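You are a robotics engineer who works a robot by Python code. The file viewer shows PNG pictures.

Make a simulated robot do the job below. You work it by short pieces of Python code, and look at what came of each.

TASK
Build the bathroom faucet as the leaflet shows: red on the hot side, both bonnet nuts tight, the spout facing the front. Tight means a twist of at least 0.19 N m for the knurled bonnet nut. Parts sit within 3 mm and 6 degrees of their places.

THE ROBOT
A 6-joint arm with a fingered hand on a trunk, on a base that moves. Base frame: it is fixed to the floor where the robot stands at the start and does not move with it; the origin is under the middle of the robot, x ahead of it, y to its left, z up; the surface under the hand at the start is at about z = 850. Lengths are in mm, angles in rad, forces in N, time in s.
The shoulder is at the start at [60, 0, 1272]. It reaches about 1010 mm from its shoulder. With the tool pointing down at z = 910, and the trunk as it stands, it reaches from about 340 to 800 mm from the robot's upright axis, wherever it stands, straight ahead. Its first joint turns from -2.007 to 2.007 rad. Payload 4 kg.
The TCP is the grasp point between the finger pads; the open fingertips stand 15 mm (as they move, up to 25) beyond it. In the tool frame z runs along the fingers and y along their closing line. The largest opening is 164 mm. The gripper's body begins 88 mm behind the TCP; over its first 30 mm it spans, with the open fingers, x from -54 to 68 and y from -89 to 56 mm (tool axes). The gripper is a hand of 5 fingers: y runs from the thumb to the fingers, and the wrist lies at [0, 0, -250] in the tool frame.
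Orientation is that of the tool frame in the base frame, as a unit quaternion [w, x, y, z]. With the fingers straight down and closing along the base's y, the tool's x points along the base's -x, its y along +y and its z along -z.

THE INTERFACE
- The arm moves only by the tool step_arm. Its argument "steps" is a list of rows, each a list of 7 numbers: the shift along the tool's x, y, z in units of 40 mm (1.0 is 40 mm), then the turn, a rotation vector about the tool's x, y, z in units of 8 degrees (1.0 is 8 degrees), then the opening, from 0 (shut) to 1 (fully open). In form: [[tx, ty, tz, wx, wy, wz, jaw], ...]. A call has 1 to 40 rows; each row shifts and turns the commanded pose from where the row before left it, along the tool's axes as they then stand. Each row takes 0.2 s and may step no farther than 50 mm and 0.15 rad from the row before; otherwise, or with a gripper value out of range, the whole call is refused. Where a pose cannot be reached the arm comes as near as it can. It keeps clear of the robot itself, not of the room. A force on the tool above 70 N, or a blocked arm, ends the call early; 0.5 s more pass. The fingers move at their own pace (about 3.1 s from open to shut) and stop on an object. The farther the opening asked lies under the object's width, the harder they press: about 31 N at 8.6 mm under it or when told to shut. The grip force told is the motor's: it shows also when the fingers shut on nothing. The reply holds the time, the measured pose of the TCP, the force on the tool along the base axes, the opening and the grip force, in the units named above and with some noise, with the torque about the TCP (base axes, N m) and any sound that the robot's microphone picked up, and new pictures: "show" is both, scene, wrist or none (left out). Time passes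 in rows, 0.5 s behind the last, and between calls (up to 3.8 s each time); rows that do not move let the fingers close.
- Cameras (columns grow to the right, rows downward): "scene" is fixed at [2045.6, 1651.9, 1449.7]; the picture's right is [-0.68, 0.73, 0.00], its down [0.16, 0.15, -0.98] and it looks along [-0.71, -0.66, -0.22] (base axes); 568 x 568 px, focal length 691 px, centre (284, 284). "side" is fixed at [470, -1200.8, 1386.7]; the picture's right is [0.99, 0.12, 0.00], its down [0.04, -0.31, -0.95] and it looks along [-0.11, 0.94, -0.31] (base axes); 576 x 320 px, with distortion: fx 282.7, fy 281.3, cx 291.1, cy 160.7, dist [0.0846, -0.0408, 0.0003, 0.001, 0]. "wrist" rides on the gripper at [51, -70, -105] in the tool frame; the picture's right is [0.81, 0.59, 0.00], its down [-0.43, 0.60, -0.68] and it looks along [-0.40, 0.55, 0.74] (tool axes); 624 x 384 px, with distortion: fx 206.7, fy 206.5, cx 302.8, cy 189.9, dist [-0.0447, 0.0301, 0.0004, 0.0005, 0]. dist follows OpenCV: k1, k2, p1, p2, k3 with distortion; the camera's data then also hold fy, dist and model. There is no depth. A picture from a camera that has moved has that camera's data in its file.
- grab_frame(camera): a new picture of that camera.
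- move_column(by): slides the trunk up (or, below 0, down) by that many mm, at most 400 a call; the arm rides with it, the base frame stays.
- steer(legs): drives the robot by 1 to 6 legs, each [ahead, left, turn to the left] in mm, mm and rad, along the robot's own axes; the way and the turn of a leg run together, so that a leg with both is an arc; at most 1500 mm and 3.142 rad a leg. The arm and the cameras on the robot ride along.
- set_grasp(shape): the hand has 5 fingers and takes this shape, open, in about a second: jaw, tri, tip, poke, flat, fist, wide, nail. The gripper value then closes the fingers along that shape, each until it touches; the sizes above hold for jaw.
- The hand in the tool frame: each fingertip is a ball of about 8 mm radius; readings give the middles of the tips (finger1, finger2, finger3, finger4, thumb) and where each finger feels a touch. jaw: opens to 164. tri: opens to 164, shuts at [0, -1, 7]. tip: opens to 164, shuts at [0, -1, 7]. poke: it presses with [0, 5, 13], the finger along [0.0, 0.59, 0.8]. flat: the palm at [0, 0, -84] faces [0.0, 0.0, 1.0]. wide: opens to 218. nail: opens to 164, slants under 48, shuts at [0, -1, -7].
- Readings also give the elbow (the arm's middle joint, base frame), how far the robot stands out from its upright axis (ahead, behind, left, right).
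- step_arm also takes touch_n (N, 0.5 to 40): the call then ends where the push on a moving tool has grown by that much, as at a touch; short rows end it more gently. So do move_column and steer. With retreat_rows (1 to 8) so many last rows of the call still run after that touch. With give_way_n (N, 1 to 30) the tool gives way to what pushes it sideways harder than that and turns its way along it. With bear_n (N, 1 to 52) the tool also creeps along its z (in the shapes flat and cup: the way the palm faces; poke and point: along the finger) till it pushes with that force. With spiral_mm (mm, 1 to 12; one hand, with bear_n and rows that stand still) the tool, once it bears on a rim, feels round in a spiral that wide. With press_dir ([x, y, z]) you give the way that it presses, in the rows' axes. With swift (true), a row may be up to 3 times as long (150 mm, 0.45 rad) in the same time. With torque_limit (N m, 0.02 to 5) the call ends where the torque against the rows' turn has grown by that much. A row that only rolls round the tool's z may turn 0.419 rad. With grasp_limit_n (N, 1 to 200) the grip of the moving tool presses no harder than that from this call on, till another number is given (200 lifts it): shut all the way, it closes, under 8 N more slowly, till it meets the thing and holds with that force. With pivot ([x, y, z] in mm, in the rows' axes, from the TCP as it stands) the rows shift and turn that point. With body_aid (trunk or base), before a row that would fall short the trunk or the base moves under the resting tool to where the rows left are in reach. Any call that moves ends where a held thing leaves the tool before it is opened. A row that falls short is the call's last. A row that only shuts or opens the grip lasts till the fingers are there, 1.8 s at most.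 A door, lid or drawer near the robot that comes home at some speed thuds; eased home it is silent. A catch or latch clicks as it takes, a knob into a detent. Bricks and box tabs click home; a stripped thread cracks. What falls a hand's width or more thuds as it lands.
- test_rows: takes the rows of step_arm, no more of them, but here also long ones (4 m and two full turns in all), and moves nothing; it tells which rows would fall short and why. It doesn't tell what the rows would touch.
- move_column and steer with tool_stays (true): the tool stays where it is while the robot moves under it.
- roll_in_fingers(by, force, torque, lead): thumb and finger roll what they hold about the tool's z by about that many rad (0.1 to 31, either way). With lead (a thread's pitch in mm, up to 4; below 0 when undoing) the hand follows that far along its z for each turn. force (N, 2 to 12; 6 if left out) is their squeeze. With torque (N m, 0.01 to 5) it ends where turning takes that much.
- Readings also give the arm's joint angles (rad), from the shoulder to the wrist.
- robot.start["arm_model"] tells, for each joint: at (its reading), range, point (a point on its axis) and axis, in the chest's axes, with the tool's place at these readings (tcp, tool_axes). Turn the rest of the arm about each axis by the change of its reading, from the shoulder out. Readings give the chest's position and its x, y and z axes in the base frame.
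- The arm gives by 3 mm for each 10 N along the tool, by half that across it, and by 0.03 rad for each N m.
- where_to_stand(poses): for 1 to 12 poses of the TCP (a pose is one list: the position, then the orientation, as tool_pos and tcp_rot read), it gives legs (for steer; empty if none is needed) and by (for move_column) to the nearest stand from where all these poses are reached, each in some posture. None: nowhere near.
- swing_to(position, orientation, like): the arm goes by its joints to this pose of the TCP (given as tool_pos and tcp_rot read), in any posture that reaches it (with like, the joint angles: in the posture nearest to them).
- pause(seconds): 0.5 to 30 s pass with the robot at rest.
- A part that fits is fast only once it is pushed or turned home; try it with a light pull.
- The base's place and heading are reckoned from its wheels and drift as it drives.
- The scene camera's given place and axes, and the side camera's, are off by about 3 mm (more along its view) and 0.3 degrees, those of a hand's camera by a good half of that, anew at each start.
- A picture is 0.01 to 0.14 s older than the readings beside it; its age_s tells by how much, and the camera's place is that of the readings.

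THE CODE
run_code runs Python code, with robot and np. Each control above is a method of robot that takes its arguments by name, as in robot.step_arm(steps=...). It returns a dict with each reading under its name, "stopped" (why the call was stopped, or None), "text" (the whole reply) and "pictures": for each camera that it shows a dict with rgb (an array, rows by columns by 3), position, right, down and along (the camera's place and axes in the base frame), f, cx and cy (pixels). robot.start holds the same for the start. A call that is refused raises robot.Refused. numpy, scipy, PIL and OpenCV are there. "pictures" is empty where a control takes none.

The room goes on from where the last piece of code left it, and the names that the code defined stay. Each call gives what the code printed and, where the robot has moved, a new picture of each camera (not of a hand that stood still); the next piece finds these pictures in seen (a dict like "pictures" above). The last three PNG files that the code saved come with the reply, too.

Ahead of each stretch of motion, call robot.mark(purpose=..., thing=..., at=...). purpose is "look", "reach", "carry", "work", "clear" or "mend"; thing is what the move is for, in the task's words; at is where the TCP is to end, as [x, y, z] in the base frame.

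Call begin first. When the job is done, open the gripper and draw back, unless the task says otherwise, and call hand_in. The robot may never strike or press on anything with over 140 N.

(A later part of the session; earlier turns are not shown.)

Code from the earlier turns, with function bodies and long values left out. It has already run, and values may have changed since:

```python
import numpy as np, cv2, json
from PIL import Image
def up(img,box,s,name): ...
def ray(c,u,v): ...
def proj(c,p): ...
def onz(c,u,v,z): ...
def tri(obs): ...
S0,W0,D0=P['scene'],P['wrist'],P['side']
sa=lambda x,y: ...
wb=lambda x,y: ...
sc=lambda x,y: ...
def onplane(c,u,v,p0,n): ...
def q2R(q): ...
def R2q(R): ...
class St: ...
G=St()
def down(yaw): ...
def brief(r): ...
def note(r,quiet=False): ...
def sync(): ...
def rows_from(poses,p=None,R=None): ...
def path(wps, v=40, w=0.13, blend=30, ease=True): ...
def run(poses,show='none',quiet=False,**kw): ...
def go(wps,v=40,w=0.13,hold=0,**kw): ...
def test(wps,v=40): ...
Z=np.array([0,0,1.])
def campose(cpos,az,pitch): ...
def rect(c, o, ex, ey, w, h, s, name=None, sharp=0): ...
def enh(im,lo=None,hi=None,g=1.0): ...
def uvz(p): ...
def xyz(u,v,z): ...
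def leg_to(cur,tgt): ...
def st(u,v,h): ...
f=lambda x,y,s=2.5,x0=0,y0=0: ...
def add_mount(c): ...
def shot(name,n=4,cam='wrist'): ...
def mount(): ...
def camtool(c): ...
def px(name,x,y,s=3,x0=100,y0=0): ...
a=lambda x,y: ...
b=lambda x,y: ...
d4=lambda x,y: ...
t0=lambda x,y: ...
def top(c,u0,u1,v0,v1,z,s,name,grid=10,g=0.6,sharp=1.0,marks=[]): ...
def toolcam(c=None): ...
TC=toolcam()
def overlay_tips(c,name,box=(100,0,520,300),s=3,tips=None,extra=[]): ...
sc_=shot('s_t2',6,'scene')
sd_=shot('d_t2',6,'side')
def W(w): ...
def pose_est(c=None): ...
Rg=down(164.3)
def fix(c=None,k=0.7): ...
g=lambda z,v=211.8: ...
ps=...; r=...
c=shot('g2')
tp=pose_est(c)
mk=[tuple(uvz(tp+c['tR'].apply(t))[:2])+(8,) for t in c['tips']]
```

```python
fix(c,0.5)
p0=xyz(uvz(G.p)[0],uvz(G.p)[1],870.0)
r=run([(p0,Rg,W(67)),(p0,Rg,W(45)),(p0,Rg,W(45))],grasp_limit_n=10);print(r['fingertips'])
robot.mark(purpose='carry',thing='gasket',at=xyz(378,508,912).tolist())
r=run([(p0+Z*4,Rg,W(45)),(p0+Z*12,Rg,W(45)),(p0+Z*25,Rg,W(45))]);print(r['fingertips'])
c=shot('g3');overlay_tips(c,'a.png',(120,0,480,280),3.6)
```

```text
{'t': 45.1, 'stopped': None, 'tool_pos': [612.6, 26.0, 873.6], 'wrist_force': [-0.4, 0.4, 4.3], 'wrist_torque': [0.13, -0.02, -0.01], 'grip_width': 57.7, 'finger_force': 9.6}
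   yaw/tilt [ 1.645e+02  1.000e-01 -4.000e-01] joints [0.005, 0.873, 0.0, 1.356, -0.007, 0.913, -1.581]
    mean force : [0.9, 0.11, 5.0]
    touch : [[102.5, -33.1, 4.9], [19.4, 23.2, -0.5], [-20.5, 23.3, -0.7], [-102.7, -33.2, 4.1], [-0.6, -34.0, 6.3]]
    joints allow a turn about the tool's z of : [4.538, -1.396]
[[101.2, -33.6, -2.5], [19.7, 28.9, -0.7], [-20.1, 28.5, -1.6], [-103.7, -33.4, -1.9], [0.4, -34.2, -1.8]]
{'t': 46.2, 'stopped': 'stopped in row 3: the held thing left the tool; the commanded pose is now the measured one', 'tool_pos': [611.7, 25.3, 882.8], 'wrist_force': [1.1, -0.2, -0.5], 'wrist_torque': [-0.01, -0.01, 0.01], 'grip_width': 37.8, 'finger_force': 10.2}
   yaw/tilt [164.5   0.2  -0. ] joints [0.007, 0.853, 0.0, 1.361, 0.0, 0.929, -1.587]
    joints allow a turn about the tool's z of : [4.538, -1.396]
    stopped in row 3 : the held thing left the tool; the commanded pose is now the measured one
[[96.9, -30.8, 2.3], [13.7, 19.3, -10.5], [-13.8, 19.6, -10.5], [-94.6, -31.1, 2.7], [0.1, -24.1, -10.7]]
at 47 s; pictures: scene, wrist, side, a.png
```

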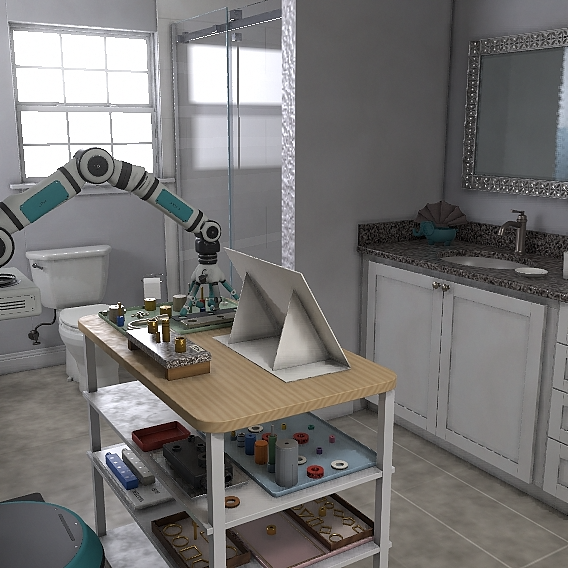

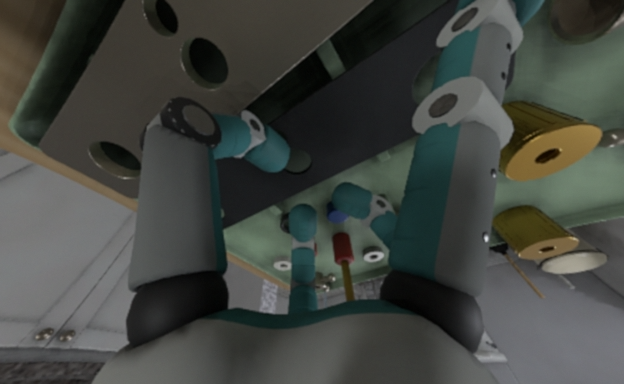

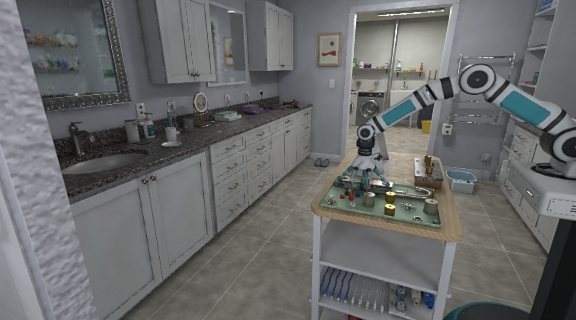

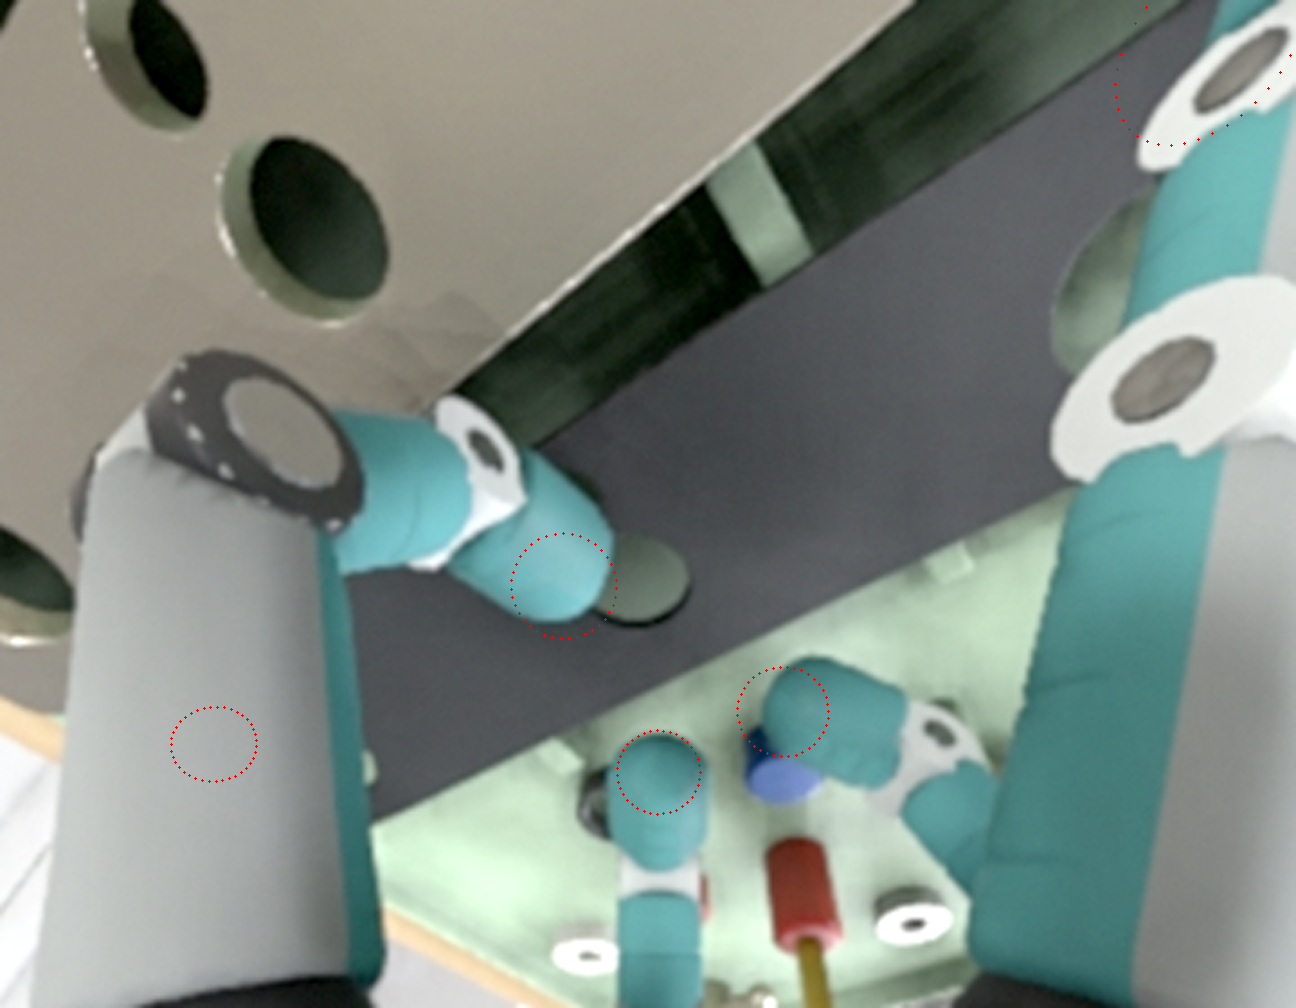

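```python
sync();fix(c,0.5)
robot.mark(purpose='mend',thing='gasket',at=xyz(100.3,211.8,898).tolist())
r=go([(xyz(100.3,211.8,898),Rg,W(70))],v=10,grasp_limit_n=5);print(r['fingertips'])
r=note(robot.set_grasp(shape='tri'));G.j=1.0;print(r['fingertips'])
c=shot('g4')
top(c,-20,230,160,300,869.5,5.4,'b.png')
```

```text
{'t': 47.5, 'stopped': None, 'tool_pos': [613.2, 26.0, 898.0], 'wrist_force': [0.1, -0.3, -0.2], 'wrist_torque': [-0.02, 0.01, -0.02], 'grip_width': 62.4, 'finger_force': 0.0}
   yaw/tilt [164.5   0.2  -0. ] joints [0.007, 0.827, 0.0, 1.365, 0.0, 0.951, -1.588]
    joints allow a turn about the tool's z of : [4.538, -1.396]
[[111.7, -35.6, -10.8], [25.4, 35.7, 3.4], [-25.5, 34.6, 4.6], [-112.2, -35.3, -10.2], [-0.2, -42.3, 4.6]]
{'t': 48.5, 'stopped': None, 'tool_pos': [613.1, 26.1, 897.9], 'wrist_force': [0.8, 0.4, 0.4], 'wrist_torque': [0.01, 0.01, -0.02], 'grip_width': 152.9, 'finger_force': 0.1}
   yaw/tilt [164.5   0.2  -0. ] joints [0.007, 0.827, 0.0, 1.365, 0.0, 0.951, -1.588]
[[113.4, -35.7, -10.7], [51.6, 72.2, 6.4], [-52.6, 71.0, 7.2], [-112.2, -35.3, -10.2], [0.5, -89.5, 6.9]]
at 49 s; pictures: scene, wrist, side, b.png
```

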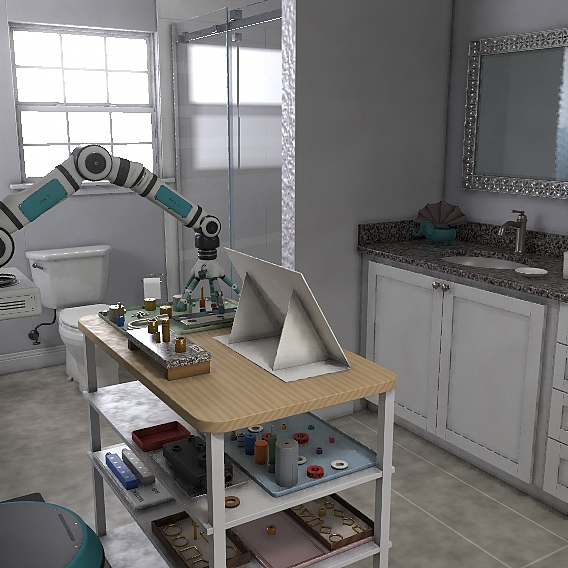

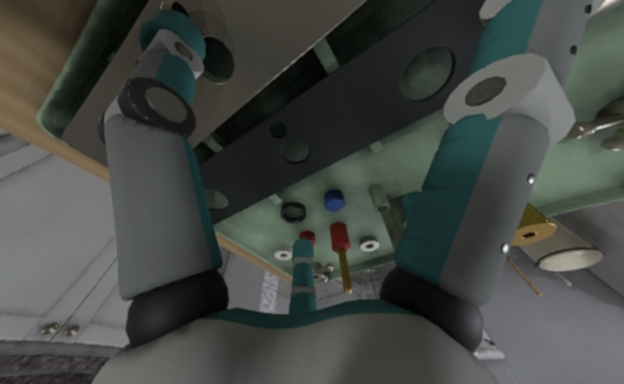

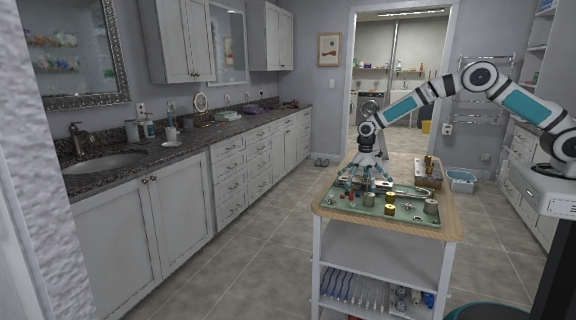

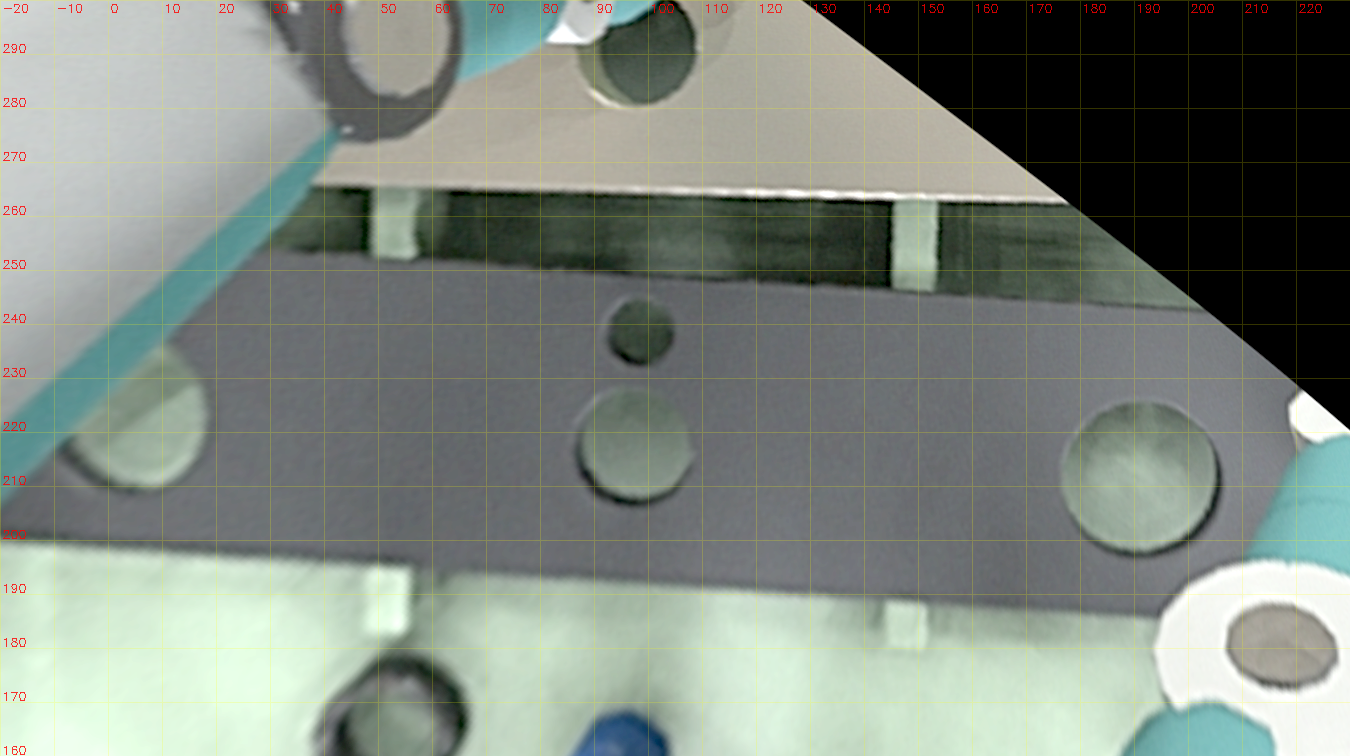

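```python
fix(c,0.5)
Rg=down(162.2)
g=lambda z,v=215.8:xyz(97.6,v,z)
robot.mark(purpose='reach',thing='gasket',at=g(875).tolist())
r=run([(g(898),Rg,W(66)),(g(898),Rg,W(66))]+[(g(898),Rg,W(66))]*0)
print(r['fingertips'])
```

```text
{'t': 49.6, 'stopped': None, 'tool_pos': [612.1, 31.6, 897.9], 'wrist_force': [0.5, 0.0, -0.1], 'wrist_torque': [0.01, 0.02, 0.02], 'grip_width': 136.3, 'finger_force': 0.1}
   yaw/tilt [ 1.625e+02  3.000e-01 -1.000e-01] joints [0.012, 0.836, 0.0, 1.351, 0.0, 0.958, -1.559]
    joints allow a turn about the tool's z of : [4.538, -1.396]
[[113.4, -35.7, -10.7], [41.5, 58.2, 7.1], [-41.7, 57.7, 7.3], [-112.2, -35.3, -10.2], [-0.2, -73.3, 7.2]]
at 50 s; pictures: scene, wrist, side
```

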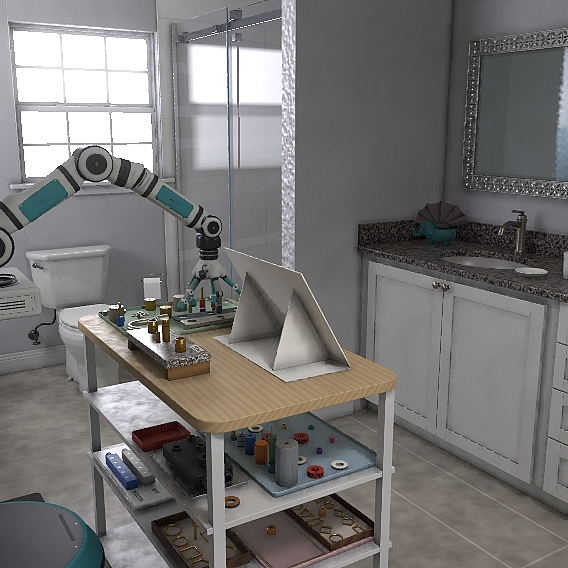

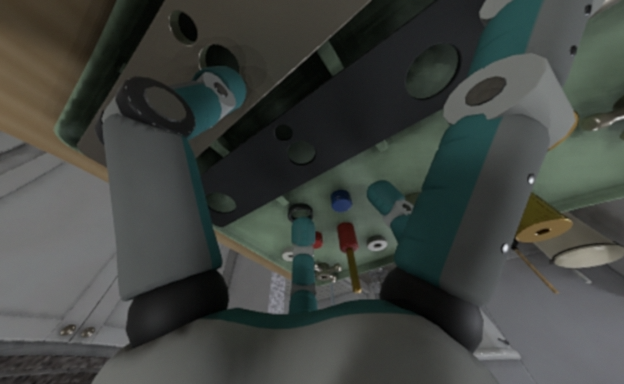

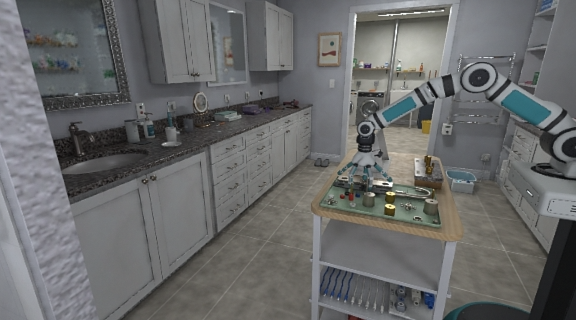

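```python
r=run([(g(896),Rg,W(66)),(g(894),Rg,W(66)),(g(892),Rg,W(66))],grasp_limit_n=200);print(r['fingertips'])
c=shot('g5');fix(c,0.5)
if abs(r['fingertips'][4][1]+41)<1.5:
    r=run([(g(887),Rg,W(66)),(g(883),Rg,W(66)),(g(883),Rg,W(79)),(g(883),Rg,W(68)),(g(879),Rg,W(68)),(g(875),Rg,W(68))],touch_n=4)
c=shot('g6');print(uvz(G.p),uvz(r['tool_pos']),uvz(camtool(c)[0]),r['fingertips'])
tp=pose_est(c);mk=[tuple(uvz(tp+c['tR'].apply(t))[:2])+(8,) for t in c['tips']]
top(c,20,180,160,300,869.5,7,'b.png',marks=mk)
```

```text
{'t': 51.7, 'stopped': None, 'tool_pos': [611.0, 31.3, 890.9], 'wrist_force': [0.8, 0.6, 0.2], 'wrist_torque': [-0.02, 0.01, -0.02], 'grip_width': 64.9, 'finger_force': 0.1}
   yaw/tilt [ 1.625e+02  3.000e-01 -1.000e-01] joints [0.012, 0.845, 0.0, 1.349, 0.0, 0.949, -1.557]
    joints allow a turn about the tool's z of : [4.538, -1.396]
[[111.7, -35.9, -10.3], [23.6, 32.4, 7.3], [-24.8, 32.9, 7.5], [-112.2, -35.3, -10.2], [0.6, -41.1, 7.6]]
{'t': 54.4, 'stopped': None, 'tool_pos': [610.7, 29.5, 873.4], 'wrist_force': [0.3, -0.5, 0.6], 'wrist_torque': [-0.01, 0.02, -0.04], 'grip_width': 66.4, 'finger_force': 0.0}
   yaw/tilt [ 1.625e+02  3.000e-01 -1.000e-01] joints [0.012, 0.874, 0.0, 1.346, 0.0, 0.925, -1.557]
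    joints allow a turn about the tool's z of : [4.538, -1.396]
[ 97.6 215.8 875. ] [ 97.5 215.3 873.4] [ 97.  216.1 874.3] [[109.0, -35.2, -7.8], [24.1, 33.9, 6.7], [-23.8, 33.0, 7.4], [-112.2, -37.4, -11.0], [-0.1, -42.3, 7.6]]
at 54 s; pictures: scene, wrist, side, b.png
```

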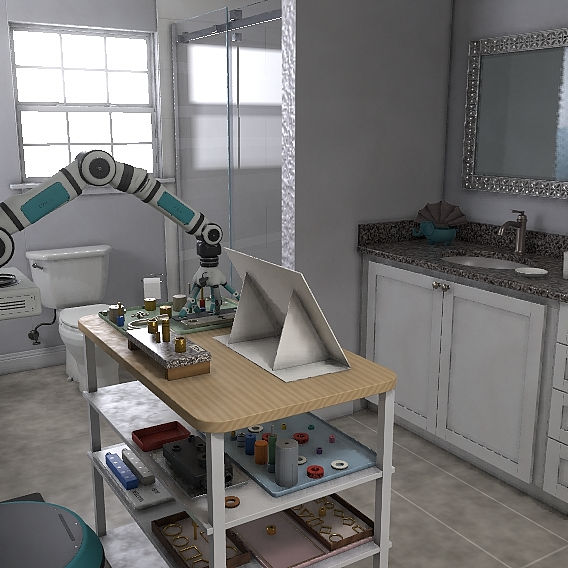

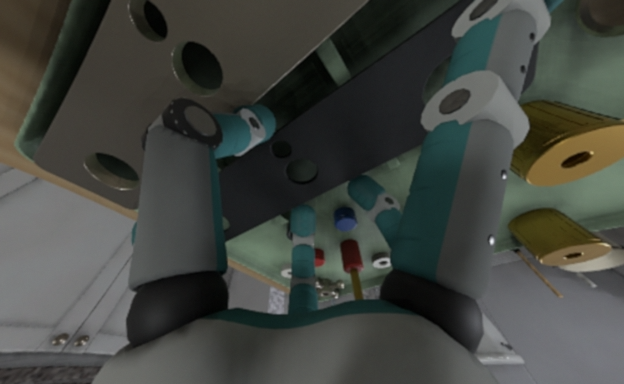

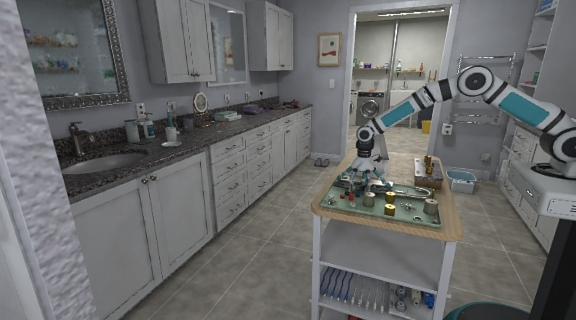

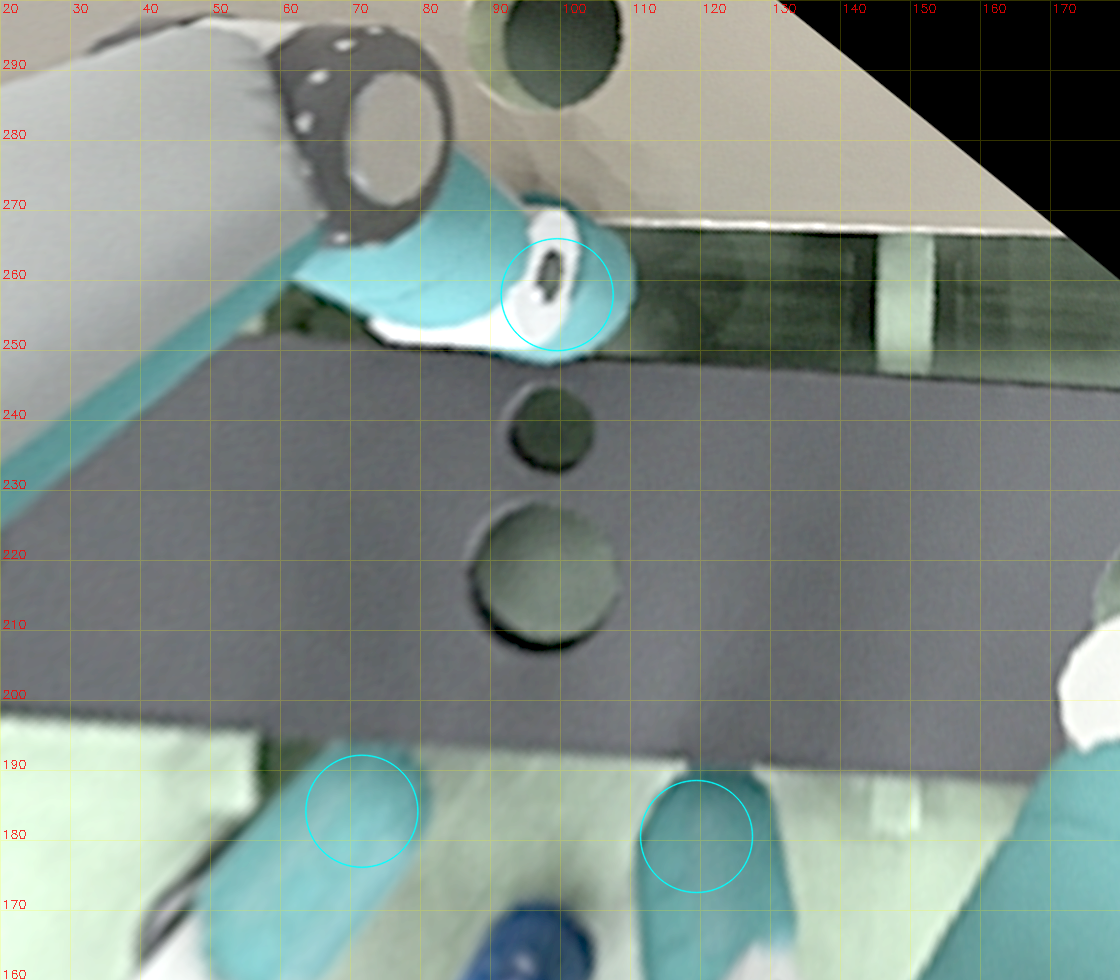

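```python
p0=G.p+Z*0.5
r=run([(p0,Rg,W(40))]*3,grasp_limit_n=5);print(r['fingertips'])
```

```text
{'t': 55.9, 'stopped': None, 'tool_pos': [610.3, 29.5, 873.6], 'wrist_force': [0.0, -0.1, 1.2], 'wrist_torque': [0.03, 0.03, 0.01], 'grip_width': 60.5, 'finger_force': 5.4}
   yaw/tilt [ 1.625e+02  2.000e-01 -1.000e-01] joints [0.012, 0.874, 0.0, 1.346, 0.0, 0.923, -1.557]
    mean force : [0.38, 0.05, -0.09]
    touch : [[102.1, -31.5, 5.7], [22.3, 25.9, 7.3], [-22.1, 25.3, 5.5], [-99.2, -31.6, 5.7], [-0.6, -33.6, 6.5]]
    joints allow a turn about the tool's z of : [4.538, -1.396]
[[101.6, -32.7, -2.3], [23.6, 31.6, 6.4], [-22.5, 32.2, 6.4], [-99.3, -32.9, -1.4], [0.2, -38.5, 7.2]]
at 56 s; pictures: scene, wrist, side
```

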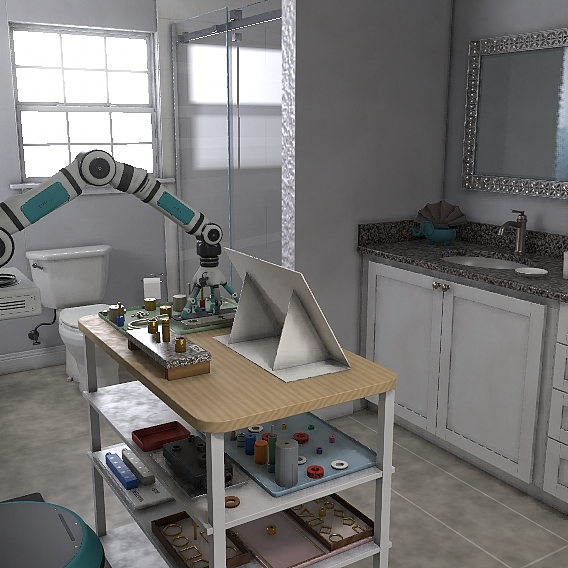

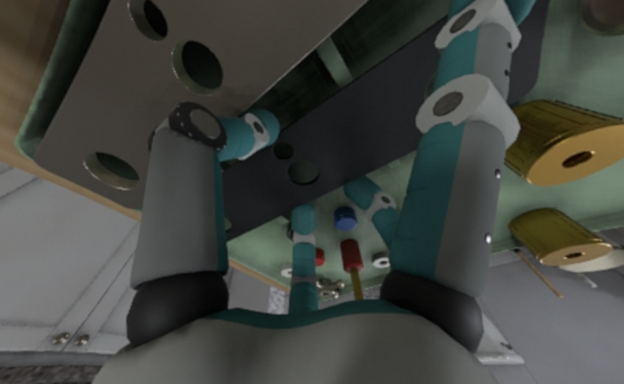

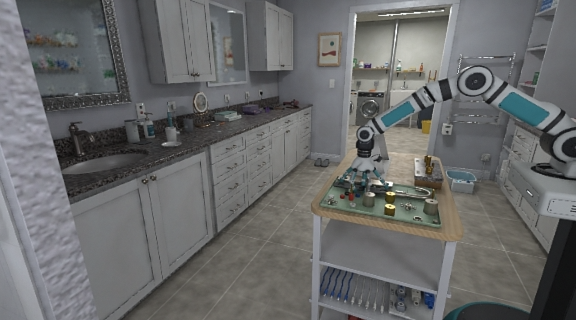

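```python
robot.mark(purpose='carry',thing='gasket',at=xyz(378,508,912).tolist())
r=run([(p0+Z*3,Rg,W(40)),(p0+Z*9,Rg,W(40)),(p0+Z*18,Rg,W(40)),(p0+Z*30,Rg,W(40))]);print(r['fingertips'])
c=shot('g7');overlay_tips(c,'a.png',(120,0,560,280),3)
```

```text
{'t': 57.2, 'stopped': 'stopped in row 4: the held thing left the tool; the commanded pose is now the measured one', 'tool_pos': [610.2, 31.1, 888.3], 'wrist_force': [0.7, 0.7, 0.0], 'wrist_torque': [0.02, -0.03, 0.0], 'grip_width': 46.2, 'finger_force': 2.0}
   yaw/tilt [ 1.625e+02  3.000e-01 -1.000e-01] joints [0.012, 0.85, 0.0, 1.347, 0.0, 0.948, -1.557]
    joints allow a turn about the tool's z of : [4.538, -1.396]
    stopped in row 4 : the held thing left the tool; the commanded pose is now the measured one
[[112.0, -35.9, -10.1], [19.5, 25.9, 6.9], [-18.1, 24.7, 5.8], [-111.4, -36.2, -9.9], [0.1, -30.2, 6.5]]
at 57 s; pictures: scene, wrist, side, a.png
```

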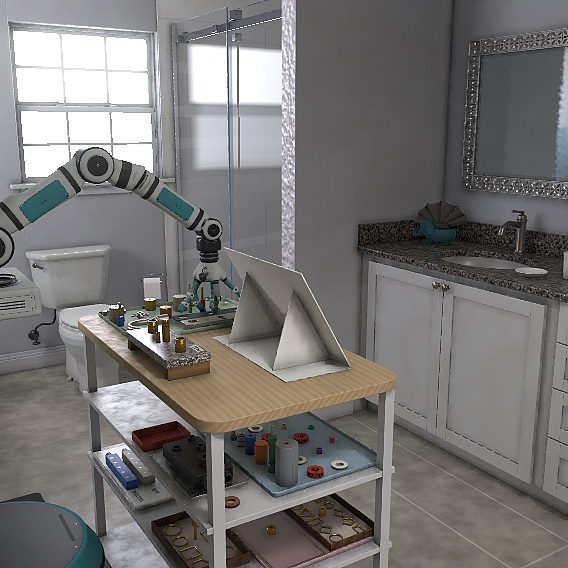

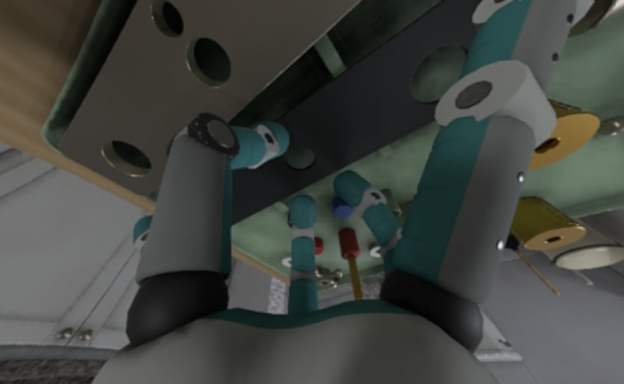

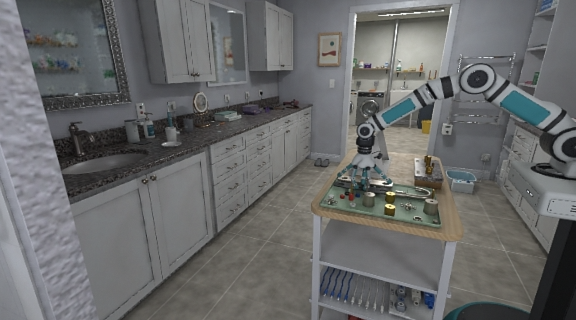

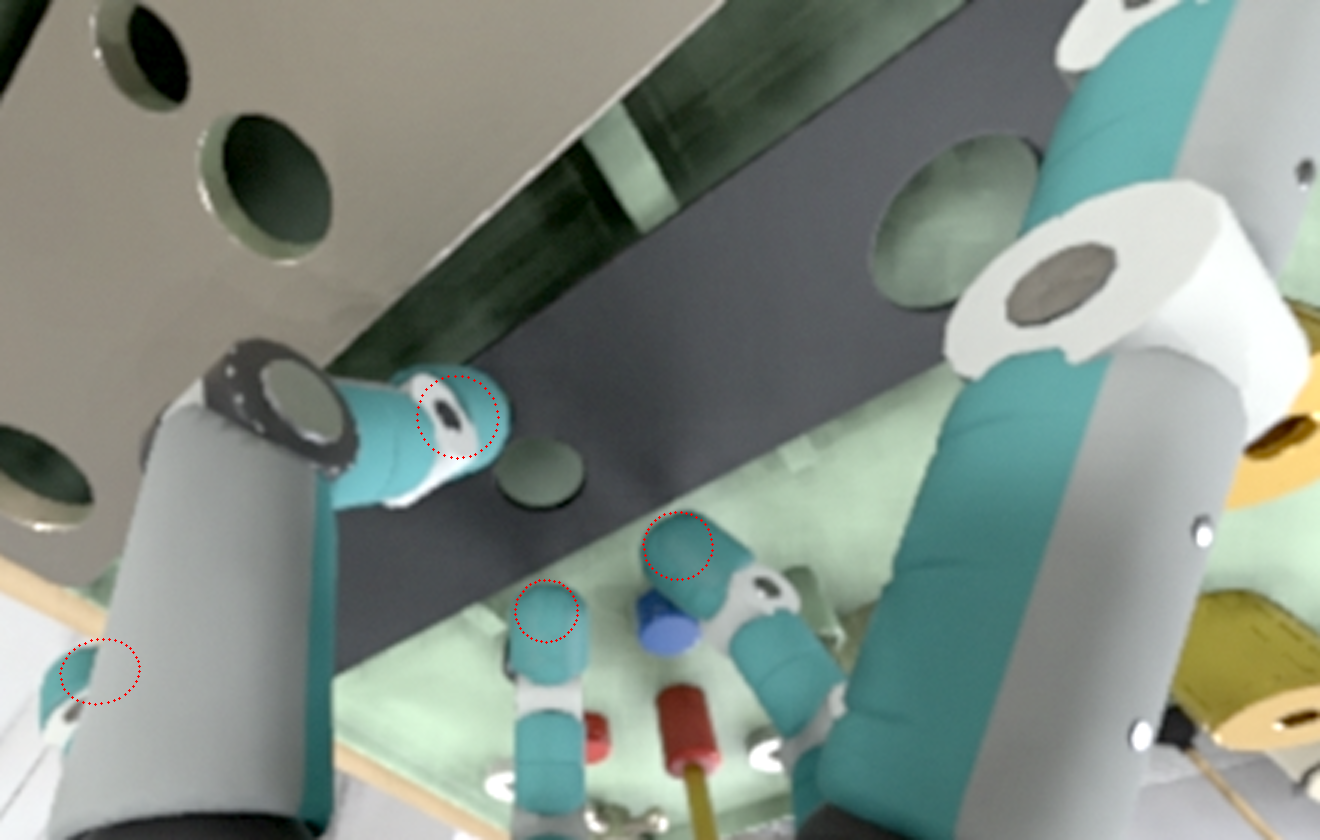

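```python
sync();fix(c,0.5)
top(c,-20,230,160,300,868.3,5.4,'b.png')
print(G.log[-1]['text'])
```

```text
t: 57.2
tool_pos: [610.2, 31.1, 888.3]
tcp_rot: [0.0, 0.988, -0.152, 0.003]
wrist_force: [0.7, 0.7, 0.0]
wrist_torque: [0.02, -0.03, 0.0]
grip_width: 46.2
finger_force: 2.0
shape: tri
fingertips: [[112.0, -35.9, -10.1], [19.5, 25.9, 6.9], [-18.1, 24.7, 5.8], [-111.4, -36.2, -9.9], [0.1, -30.2, 6.5]]
joint angles: [0.012, 0.85, 0.0, 1.347, 0.0, 0.948, -1.557]
elbow: [945.5, -68.9, 1345.7]
joints allow a turn about the tool's z of: [4.538, -1.396]
trunk travel left (down, up): [-671.0, 319.0]
robot x, y, heading: [1282.1, -168.7, 2.862]
stands out: [826.0, 312.0, 319.0, 308.0]
chest position: [1279.7, -169.7, 1142.0]
chest axes: [[-0.9612, 0.2758, -0.0025], [-0.2758, -0.9612, -0.0008], [-0.0026, -0.0001, 1.0]]
stopped in row 4: the held thing left the tool; the commanded pose is now the measured one
at 57 s; pictures: b.png
```

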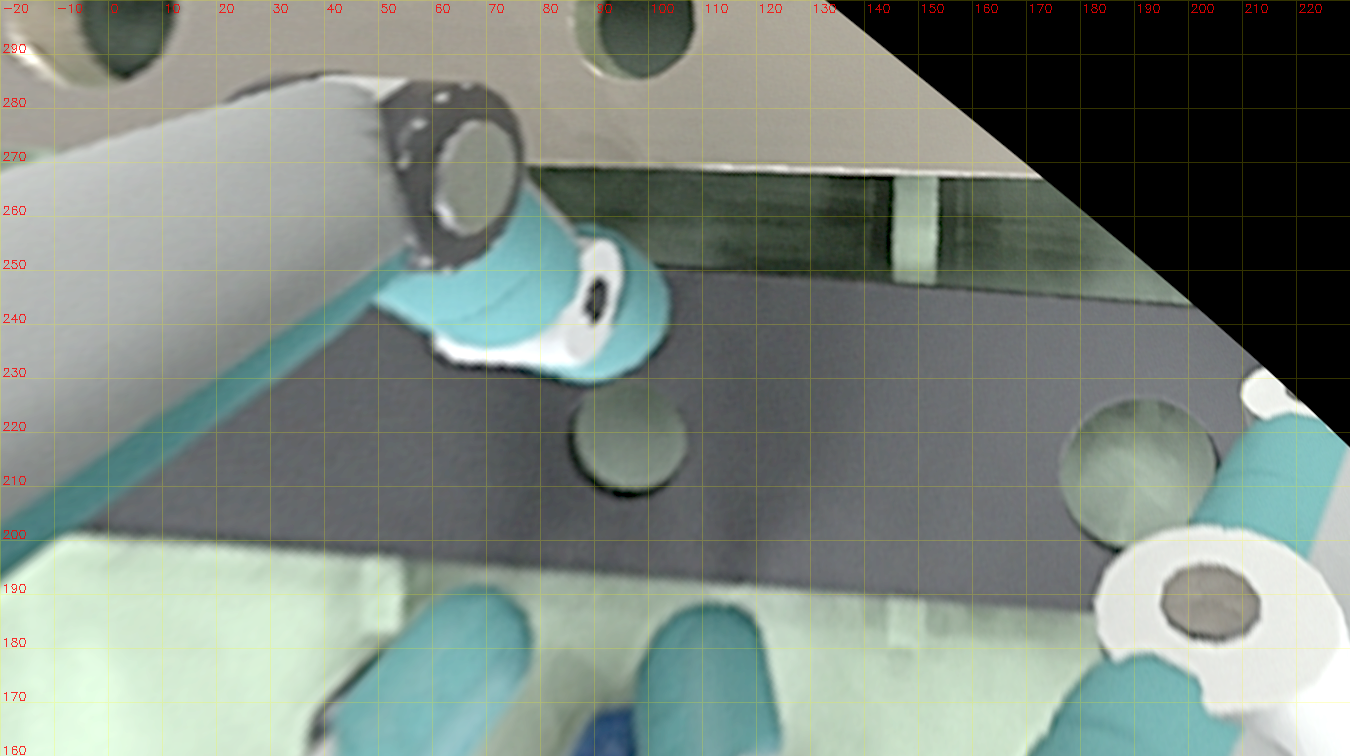

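```python
Rg=down(161.4)
g=lambda z,v=217.8:xyz(96.6,v,z)
robot.mark(purpose='mend',thing='gasket',at=g(869.5).tolist())
r=run([(g(888),Rg,W(67)),(g(888),Rg,W(67))],grasp_limit_n=200,quiet=True)
r=run([(g(882),Rg,W(67)),(g(877),Rg,W(67)),(g(877),Rg,W(74)),(g(877),Rg,W(68)),(g(873),Rg,W(68)),(g(869.7),Rg,W(68))],touch_n=4)
c=shot('g8');print(uvz(G.p),uvz(r['tool_pos']),uvz(camtool(c)[0]),r['fingertips'])
if not r['stopped']:
    p0=G.p.copy()
    r=run([(p0,Rg,W(40))]*3,grasp_limit_n=10);print(r['fingertips'])
    c=shot('g9');overlay_tips(c,'a.png',(120,0,560,280),3)
```

```text
{'t': 60.3, 'stopped': "stopped in row 6: the force on the tool changed by as much as was asked; the commanded pose now lies on the row's line, as far along as the tool got", 'tool_pos': [610.4, 32.1, 876.2], 'wrist_force': [-0.2, -1.4, 1.2], 'wrist_torque': [-0.01, 0.0, 0.0], 'grip_width': 68.5, 'finger_force': 0.1}
   yaw/tilt [ 1.616e+02 -1.000e-01 -1.000e-01] joints [0.014, 0.869, 0.0, 1.351, 0.0, 0.92, -1.543]
    touch : [None, None, None, None, [-0.6, -53.4, 3.4]]
    joints allow a turn about the tool's z of : [4.538, -1.396]
    stopped in row 6 : the force on the tool changed by as much as was asked; the commanded pose now lies on the row's line, as far along as the tool got
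[ 96.6 217.7 876.2] [ 96.6 217.7 876.2] [ 97.6 217.7 876.2] [[113.5, -36.0, -11.2], [24.9, 33.7, 6.5], [-24.5, 34.2, 6.5], [-113.4, -37.1, -11.1], [0.4, -43.2, 7.2]]
at 60 s; pictures: scene, wrist, side
```

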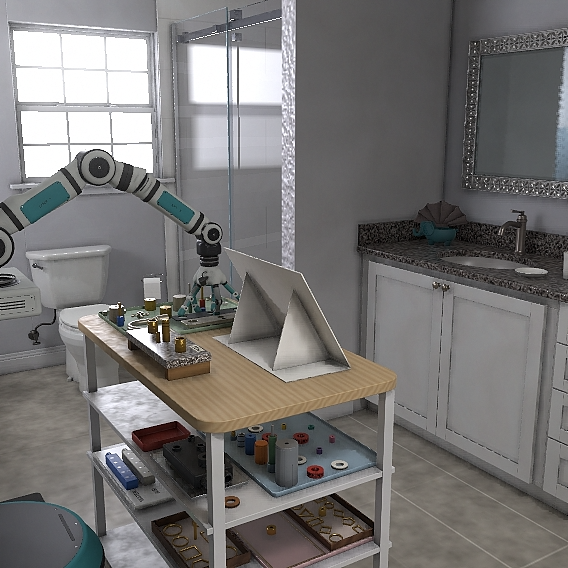

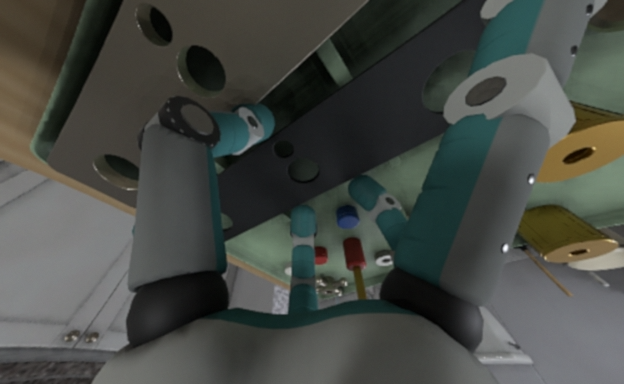

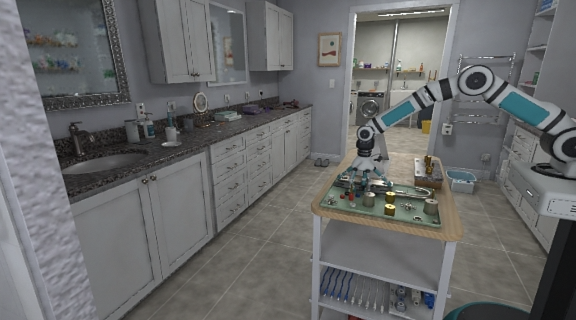

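```python
r=run([(g(876,213.6),Rg,W(68)),(g(872.5,213.4),Rg,W(68)),(g(869.7,213.4),Rg,W(68))],touch_n=4)
c=shot('g8');print(uvz(G.p),uvz(r['tool_pos']),uvz(camtool(c)[0]),r['fingertips'])
if not r['stopped']:
    p0=G.p.copy()
    r=run([(p0,Rg,W(40))]*3,grasp_limit_n=10);print(r['fingertips'])
    c=shot('g9');overlay_tips(c,'a.png',(120,0,560,280),3)
```

```text
{'t': 61.2, 'stopped': None, 'tool_pos': [609.6, 27.7, 871.0], 'wrist_force': [0.9, 1.0, -0.4], 'wrist_torque': [0.03, 0.01, 0.03], 'grip_width': 68.9, 'finger_force': 0.0}
   yaw/tilt [ 1.616e+02 -1.000e-01 -1.000e-01] joints [0.007, 0.876, 0.0, 1.353, 0.0, 0.909, -1.534]
    joints allow a turn about the tool's z of : [4.538, -1.396]
[ 96.6 213.4 869.7] [ 96.9 213.2 871. ] [ 97.9 212.9 870.2] [[113.5, -36.0, -11.2], [24.9, 33.7, 6.5], [-24.5, 34.2, 6.5], [-113.4, -37.1, -11.1], [0.7, -42.0, 6.6]]
{'t': 62.8, 'stopped': None, 'tool_pos': [609.3, 27.9, 871.5], 'wrist_force': [0.2, 0.0, 2.4], 'wrist_torque': [0.05, -0.08, -0.01], 'grip_width': 60.9, 'finger_force': 10.3}
   yaw/tilt [ 1.616e+02 -0.000e+00 -1.000e-01] joints [0.007, 0.878, 0.0, 1.349, -0.002, 0.913, -1.532]
    mean force : [0.07, -0.14, 0.5]
    touch : [[103.0, -32.8, 3.5], [20.6, 24.6, 6.2], [-20.2, 25.2, 5.5], [-103.4, -33.6, 3.9], [0.5, -32.2, 5.3]]
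    joints allow a turn about the tool's z of : [4.538, -1.396]
[[103.9, -32.5, -2.7], [20.8, 32.2, 5.7], [-21.8, 29.3, 6.7], [-103.9, -34.8, -3.2], [-0.4, -39.3, 6.6]]
at 63 s; pictures: scene, wrist, side, a.png
```

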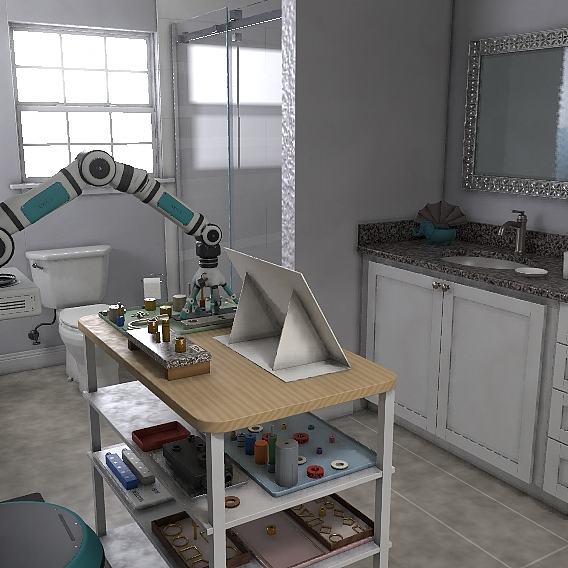

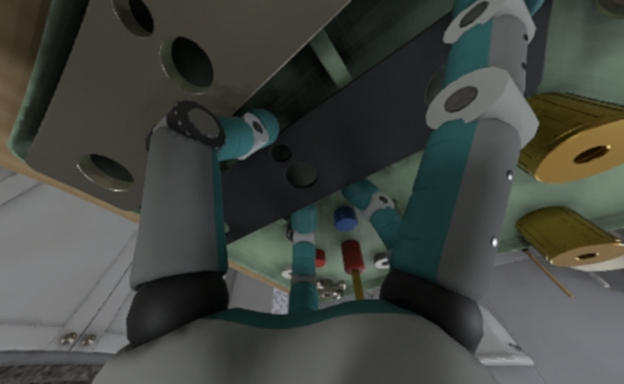

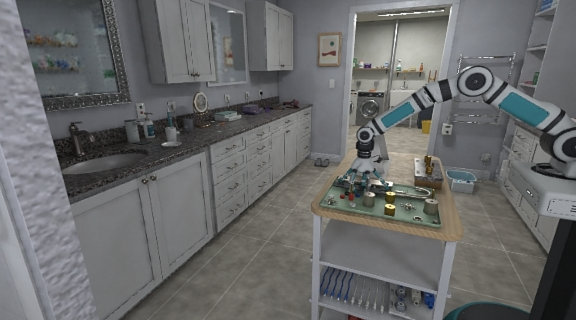

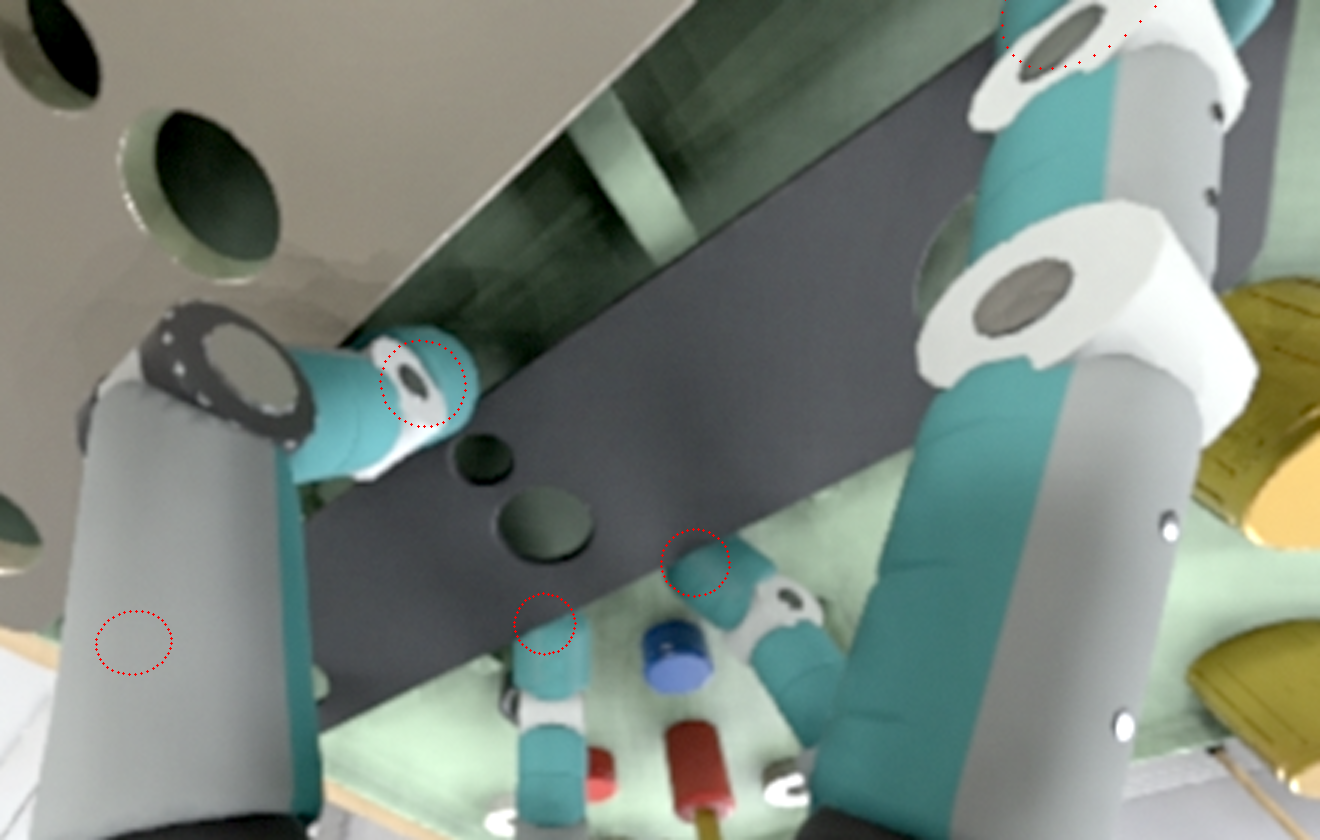

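```python
r=run([(p0,Rg,W(67)),(p0-Z*2,Rg,W(67)),(p0-Z*4,Rg,W(67))],touch_n=6);print(r['fingertips'])
p0=G.p.copy()
r=run([(p0,Rg,W(40))]*2,grasp_limit_n=10);print(r['fingertips'])
```

```text
{'t': 64.9, 'stopped': "stopped in row 3: the force on the tool changed by as much as was asked; the commanded pose now lies on the row's line, as far along as the tool got", 'tool_pos': [609.1, 27.9, 871.5], 'wrist_force': [-0.5, 0.2, 3.0], 'wrist_torque': [0.17, 0.0, -0.01], 'grip_width': 65.7, 'finger_force': 0.2}
   yaw/tilt [ 1.614e+02 -1.000e-01 -3.000e-01] joints [0.005, 0.878, 0.0, 1.349, -0.005, 0.909, -1.531]
    touch : [[102.4, -32.9, 3.2], None, None, [-102.9, -32.6, 3.9], None]
    joints allow a turn about the tool's z of : [4.538, -1.396]
    stopped in row 3 : the force on the tool changed by as much as was asked; the commanded pose now lies on the row's line, as far along as the tool got
[[103.9, -32.5, -2.7], [22.5, 32.9, 6.2], [-23.5, 31.8, 6.3], [-102.9, -34.0, -1.6], [-0.2, -40.3, 6.3]]
{'t': 65.8, 'stopped': None, 'tool_pos': [609.3, 27.1, 869.4], 'wrist_force': [0.5, 0.4, 1.3], 'wrist_torque': [0.02, -0.02, -0.01], 'grip_width': 61.7, 'finger_force': 10.4}
   yaw/tilt [161.6   0.2   0.4] joints [0.01, 0.88, 0.0, 1.349, 0.009, 0.913, -1.543]
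    touch : [[106.6, -34.2, 2.0], [20.3, 24.2, 5.5], [-20.0, 24.6, 6.1], [-108.2, -33.6, 0.0], [-0.1, -34.3, 4.8]]
    joints allow a turn about the tool's z of : [4.538, -1.396]
[[106.8, -35.2, -5.2], [20.5, 30.0, 6.1], [-20.2, 29.6, 6.4], [-107.6, -35.4, -6.9], [0.0, -39.7, 5.8]]
at 66 s; pictures: scene, wrist, side
```

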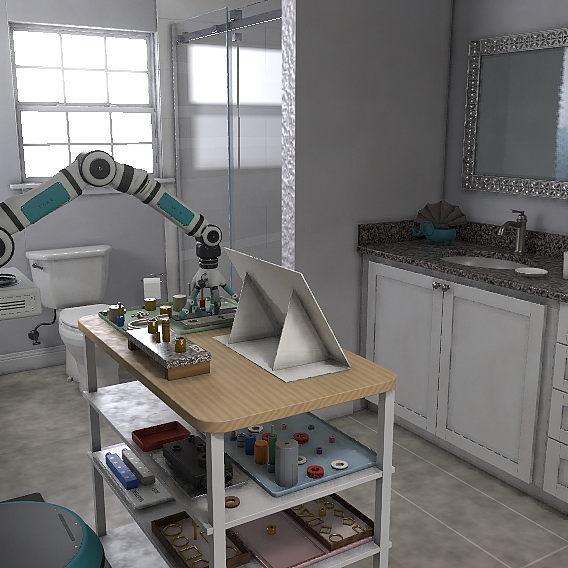

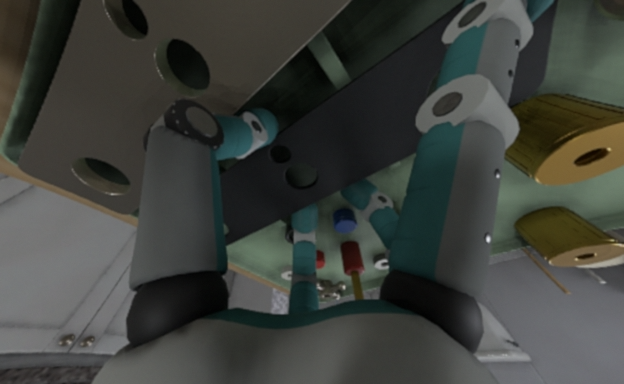

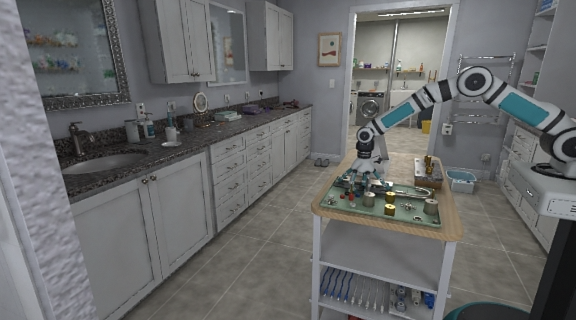

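```python
robot.mark(purpose='carry',thing='gasket',at=xyz(378,508,912).tolist())
r=run([(p0+Z*2.5,Rg,W(40)),(p0+Z*6,Rg,W(40))]);print(r['fingertips'])
c=shot('g10');overlay_tips(c,'a.png',(120,0,560,280),3)
```

```text
{'t': 66.7, 'stopped': None, 'tool_pos': [609.8, 27.0, 874.4], 'wrist_force': [0.2, -0.8, -1.1], 'wrist_torque': [-0.01, 0.0, 0.01], 'grip_width': 61.0, 'finger_force': 9.5}
   yaw/tilt [161.6   0.2   0.4] joints [0.01, 0.871, 0.0, 1.351, 0.01, 0.92, -1.543]
    touch : [[102.0, -32.8, 4.8], [18.8, 23.6, 5.5], [-19.4, 24.1, 5.3], [-103.4, -32.9, 4.9], [0.0, -33.3, 6.3]]
    joints allow a turn about the tool's z of : [4.538, -1.396]
[[102.0, -33.9, -1.5], [20.5, 30.0, 6.1], [-20.2, 29.6, 6.4], [-102.8, -33.1, -2.4], [0.0, -39.7, 5.8]]
at 67 s; pictures: scene, wrist, side, a.png
```

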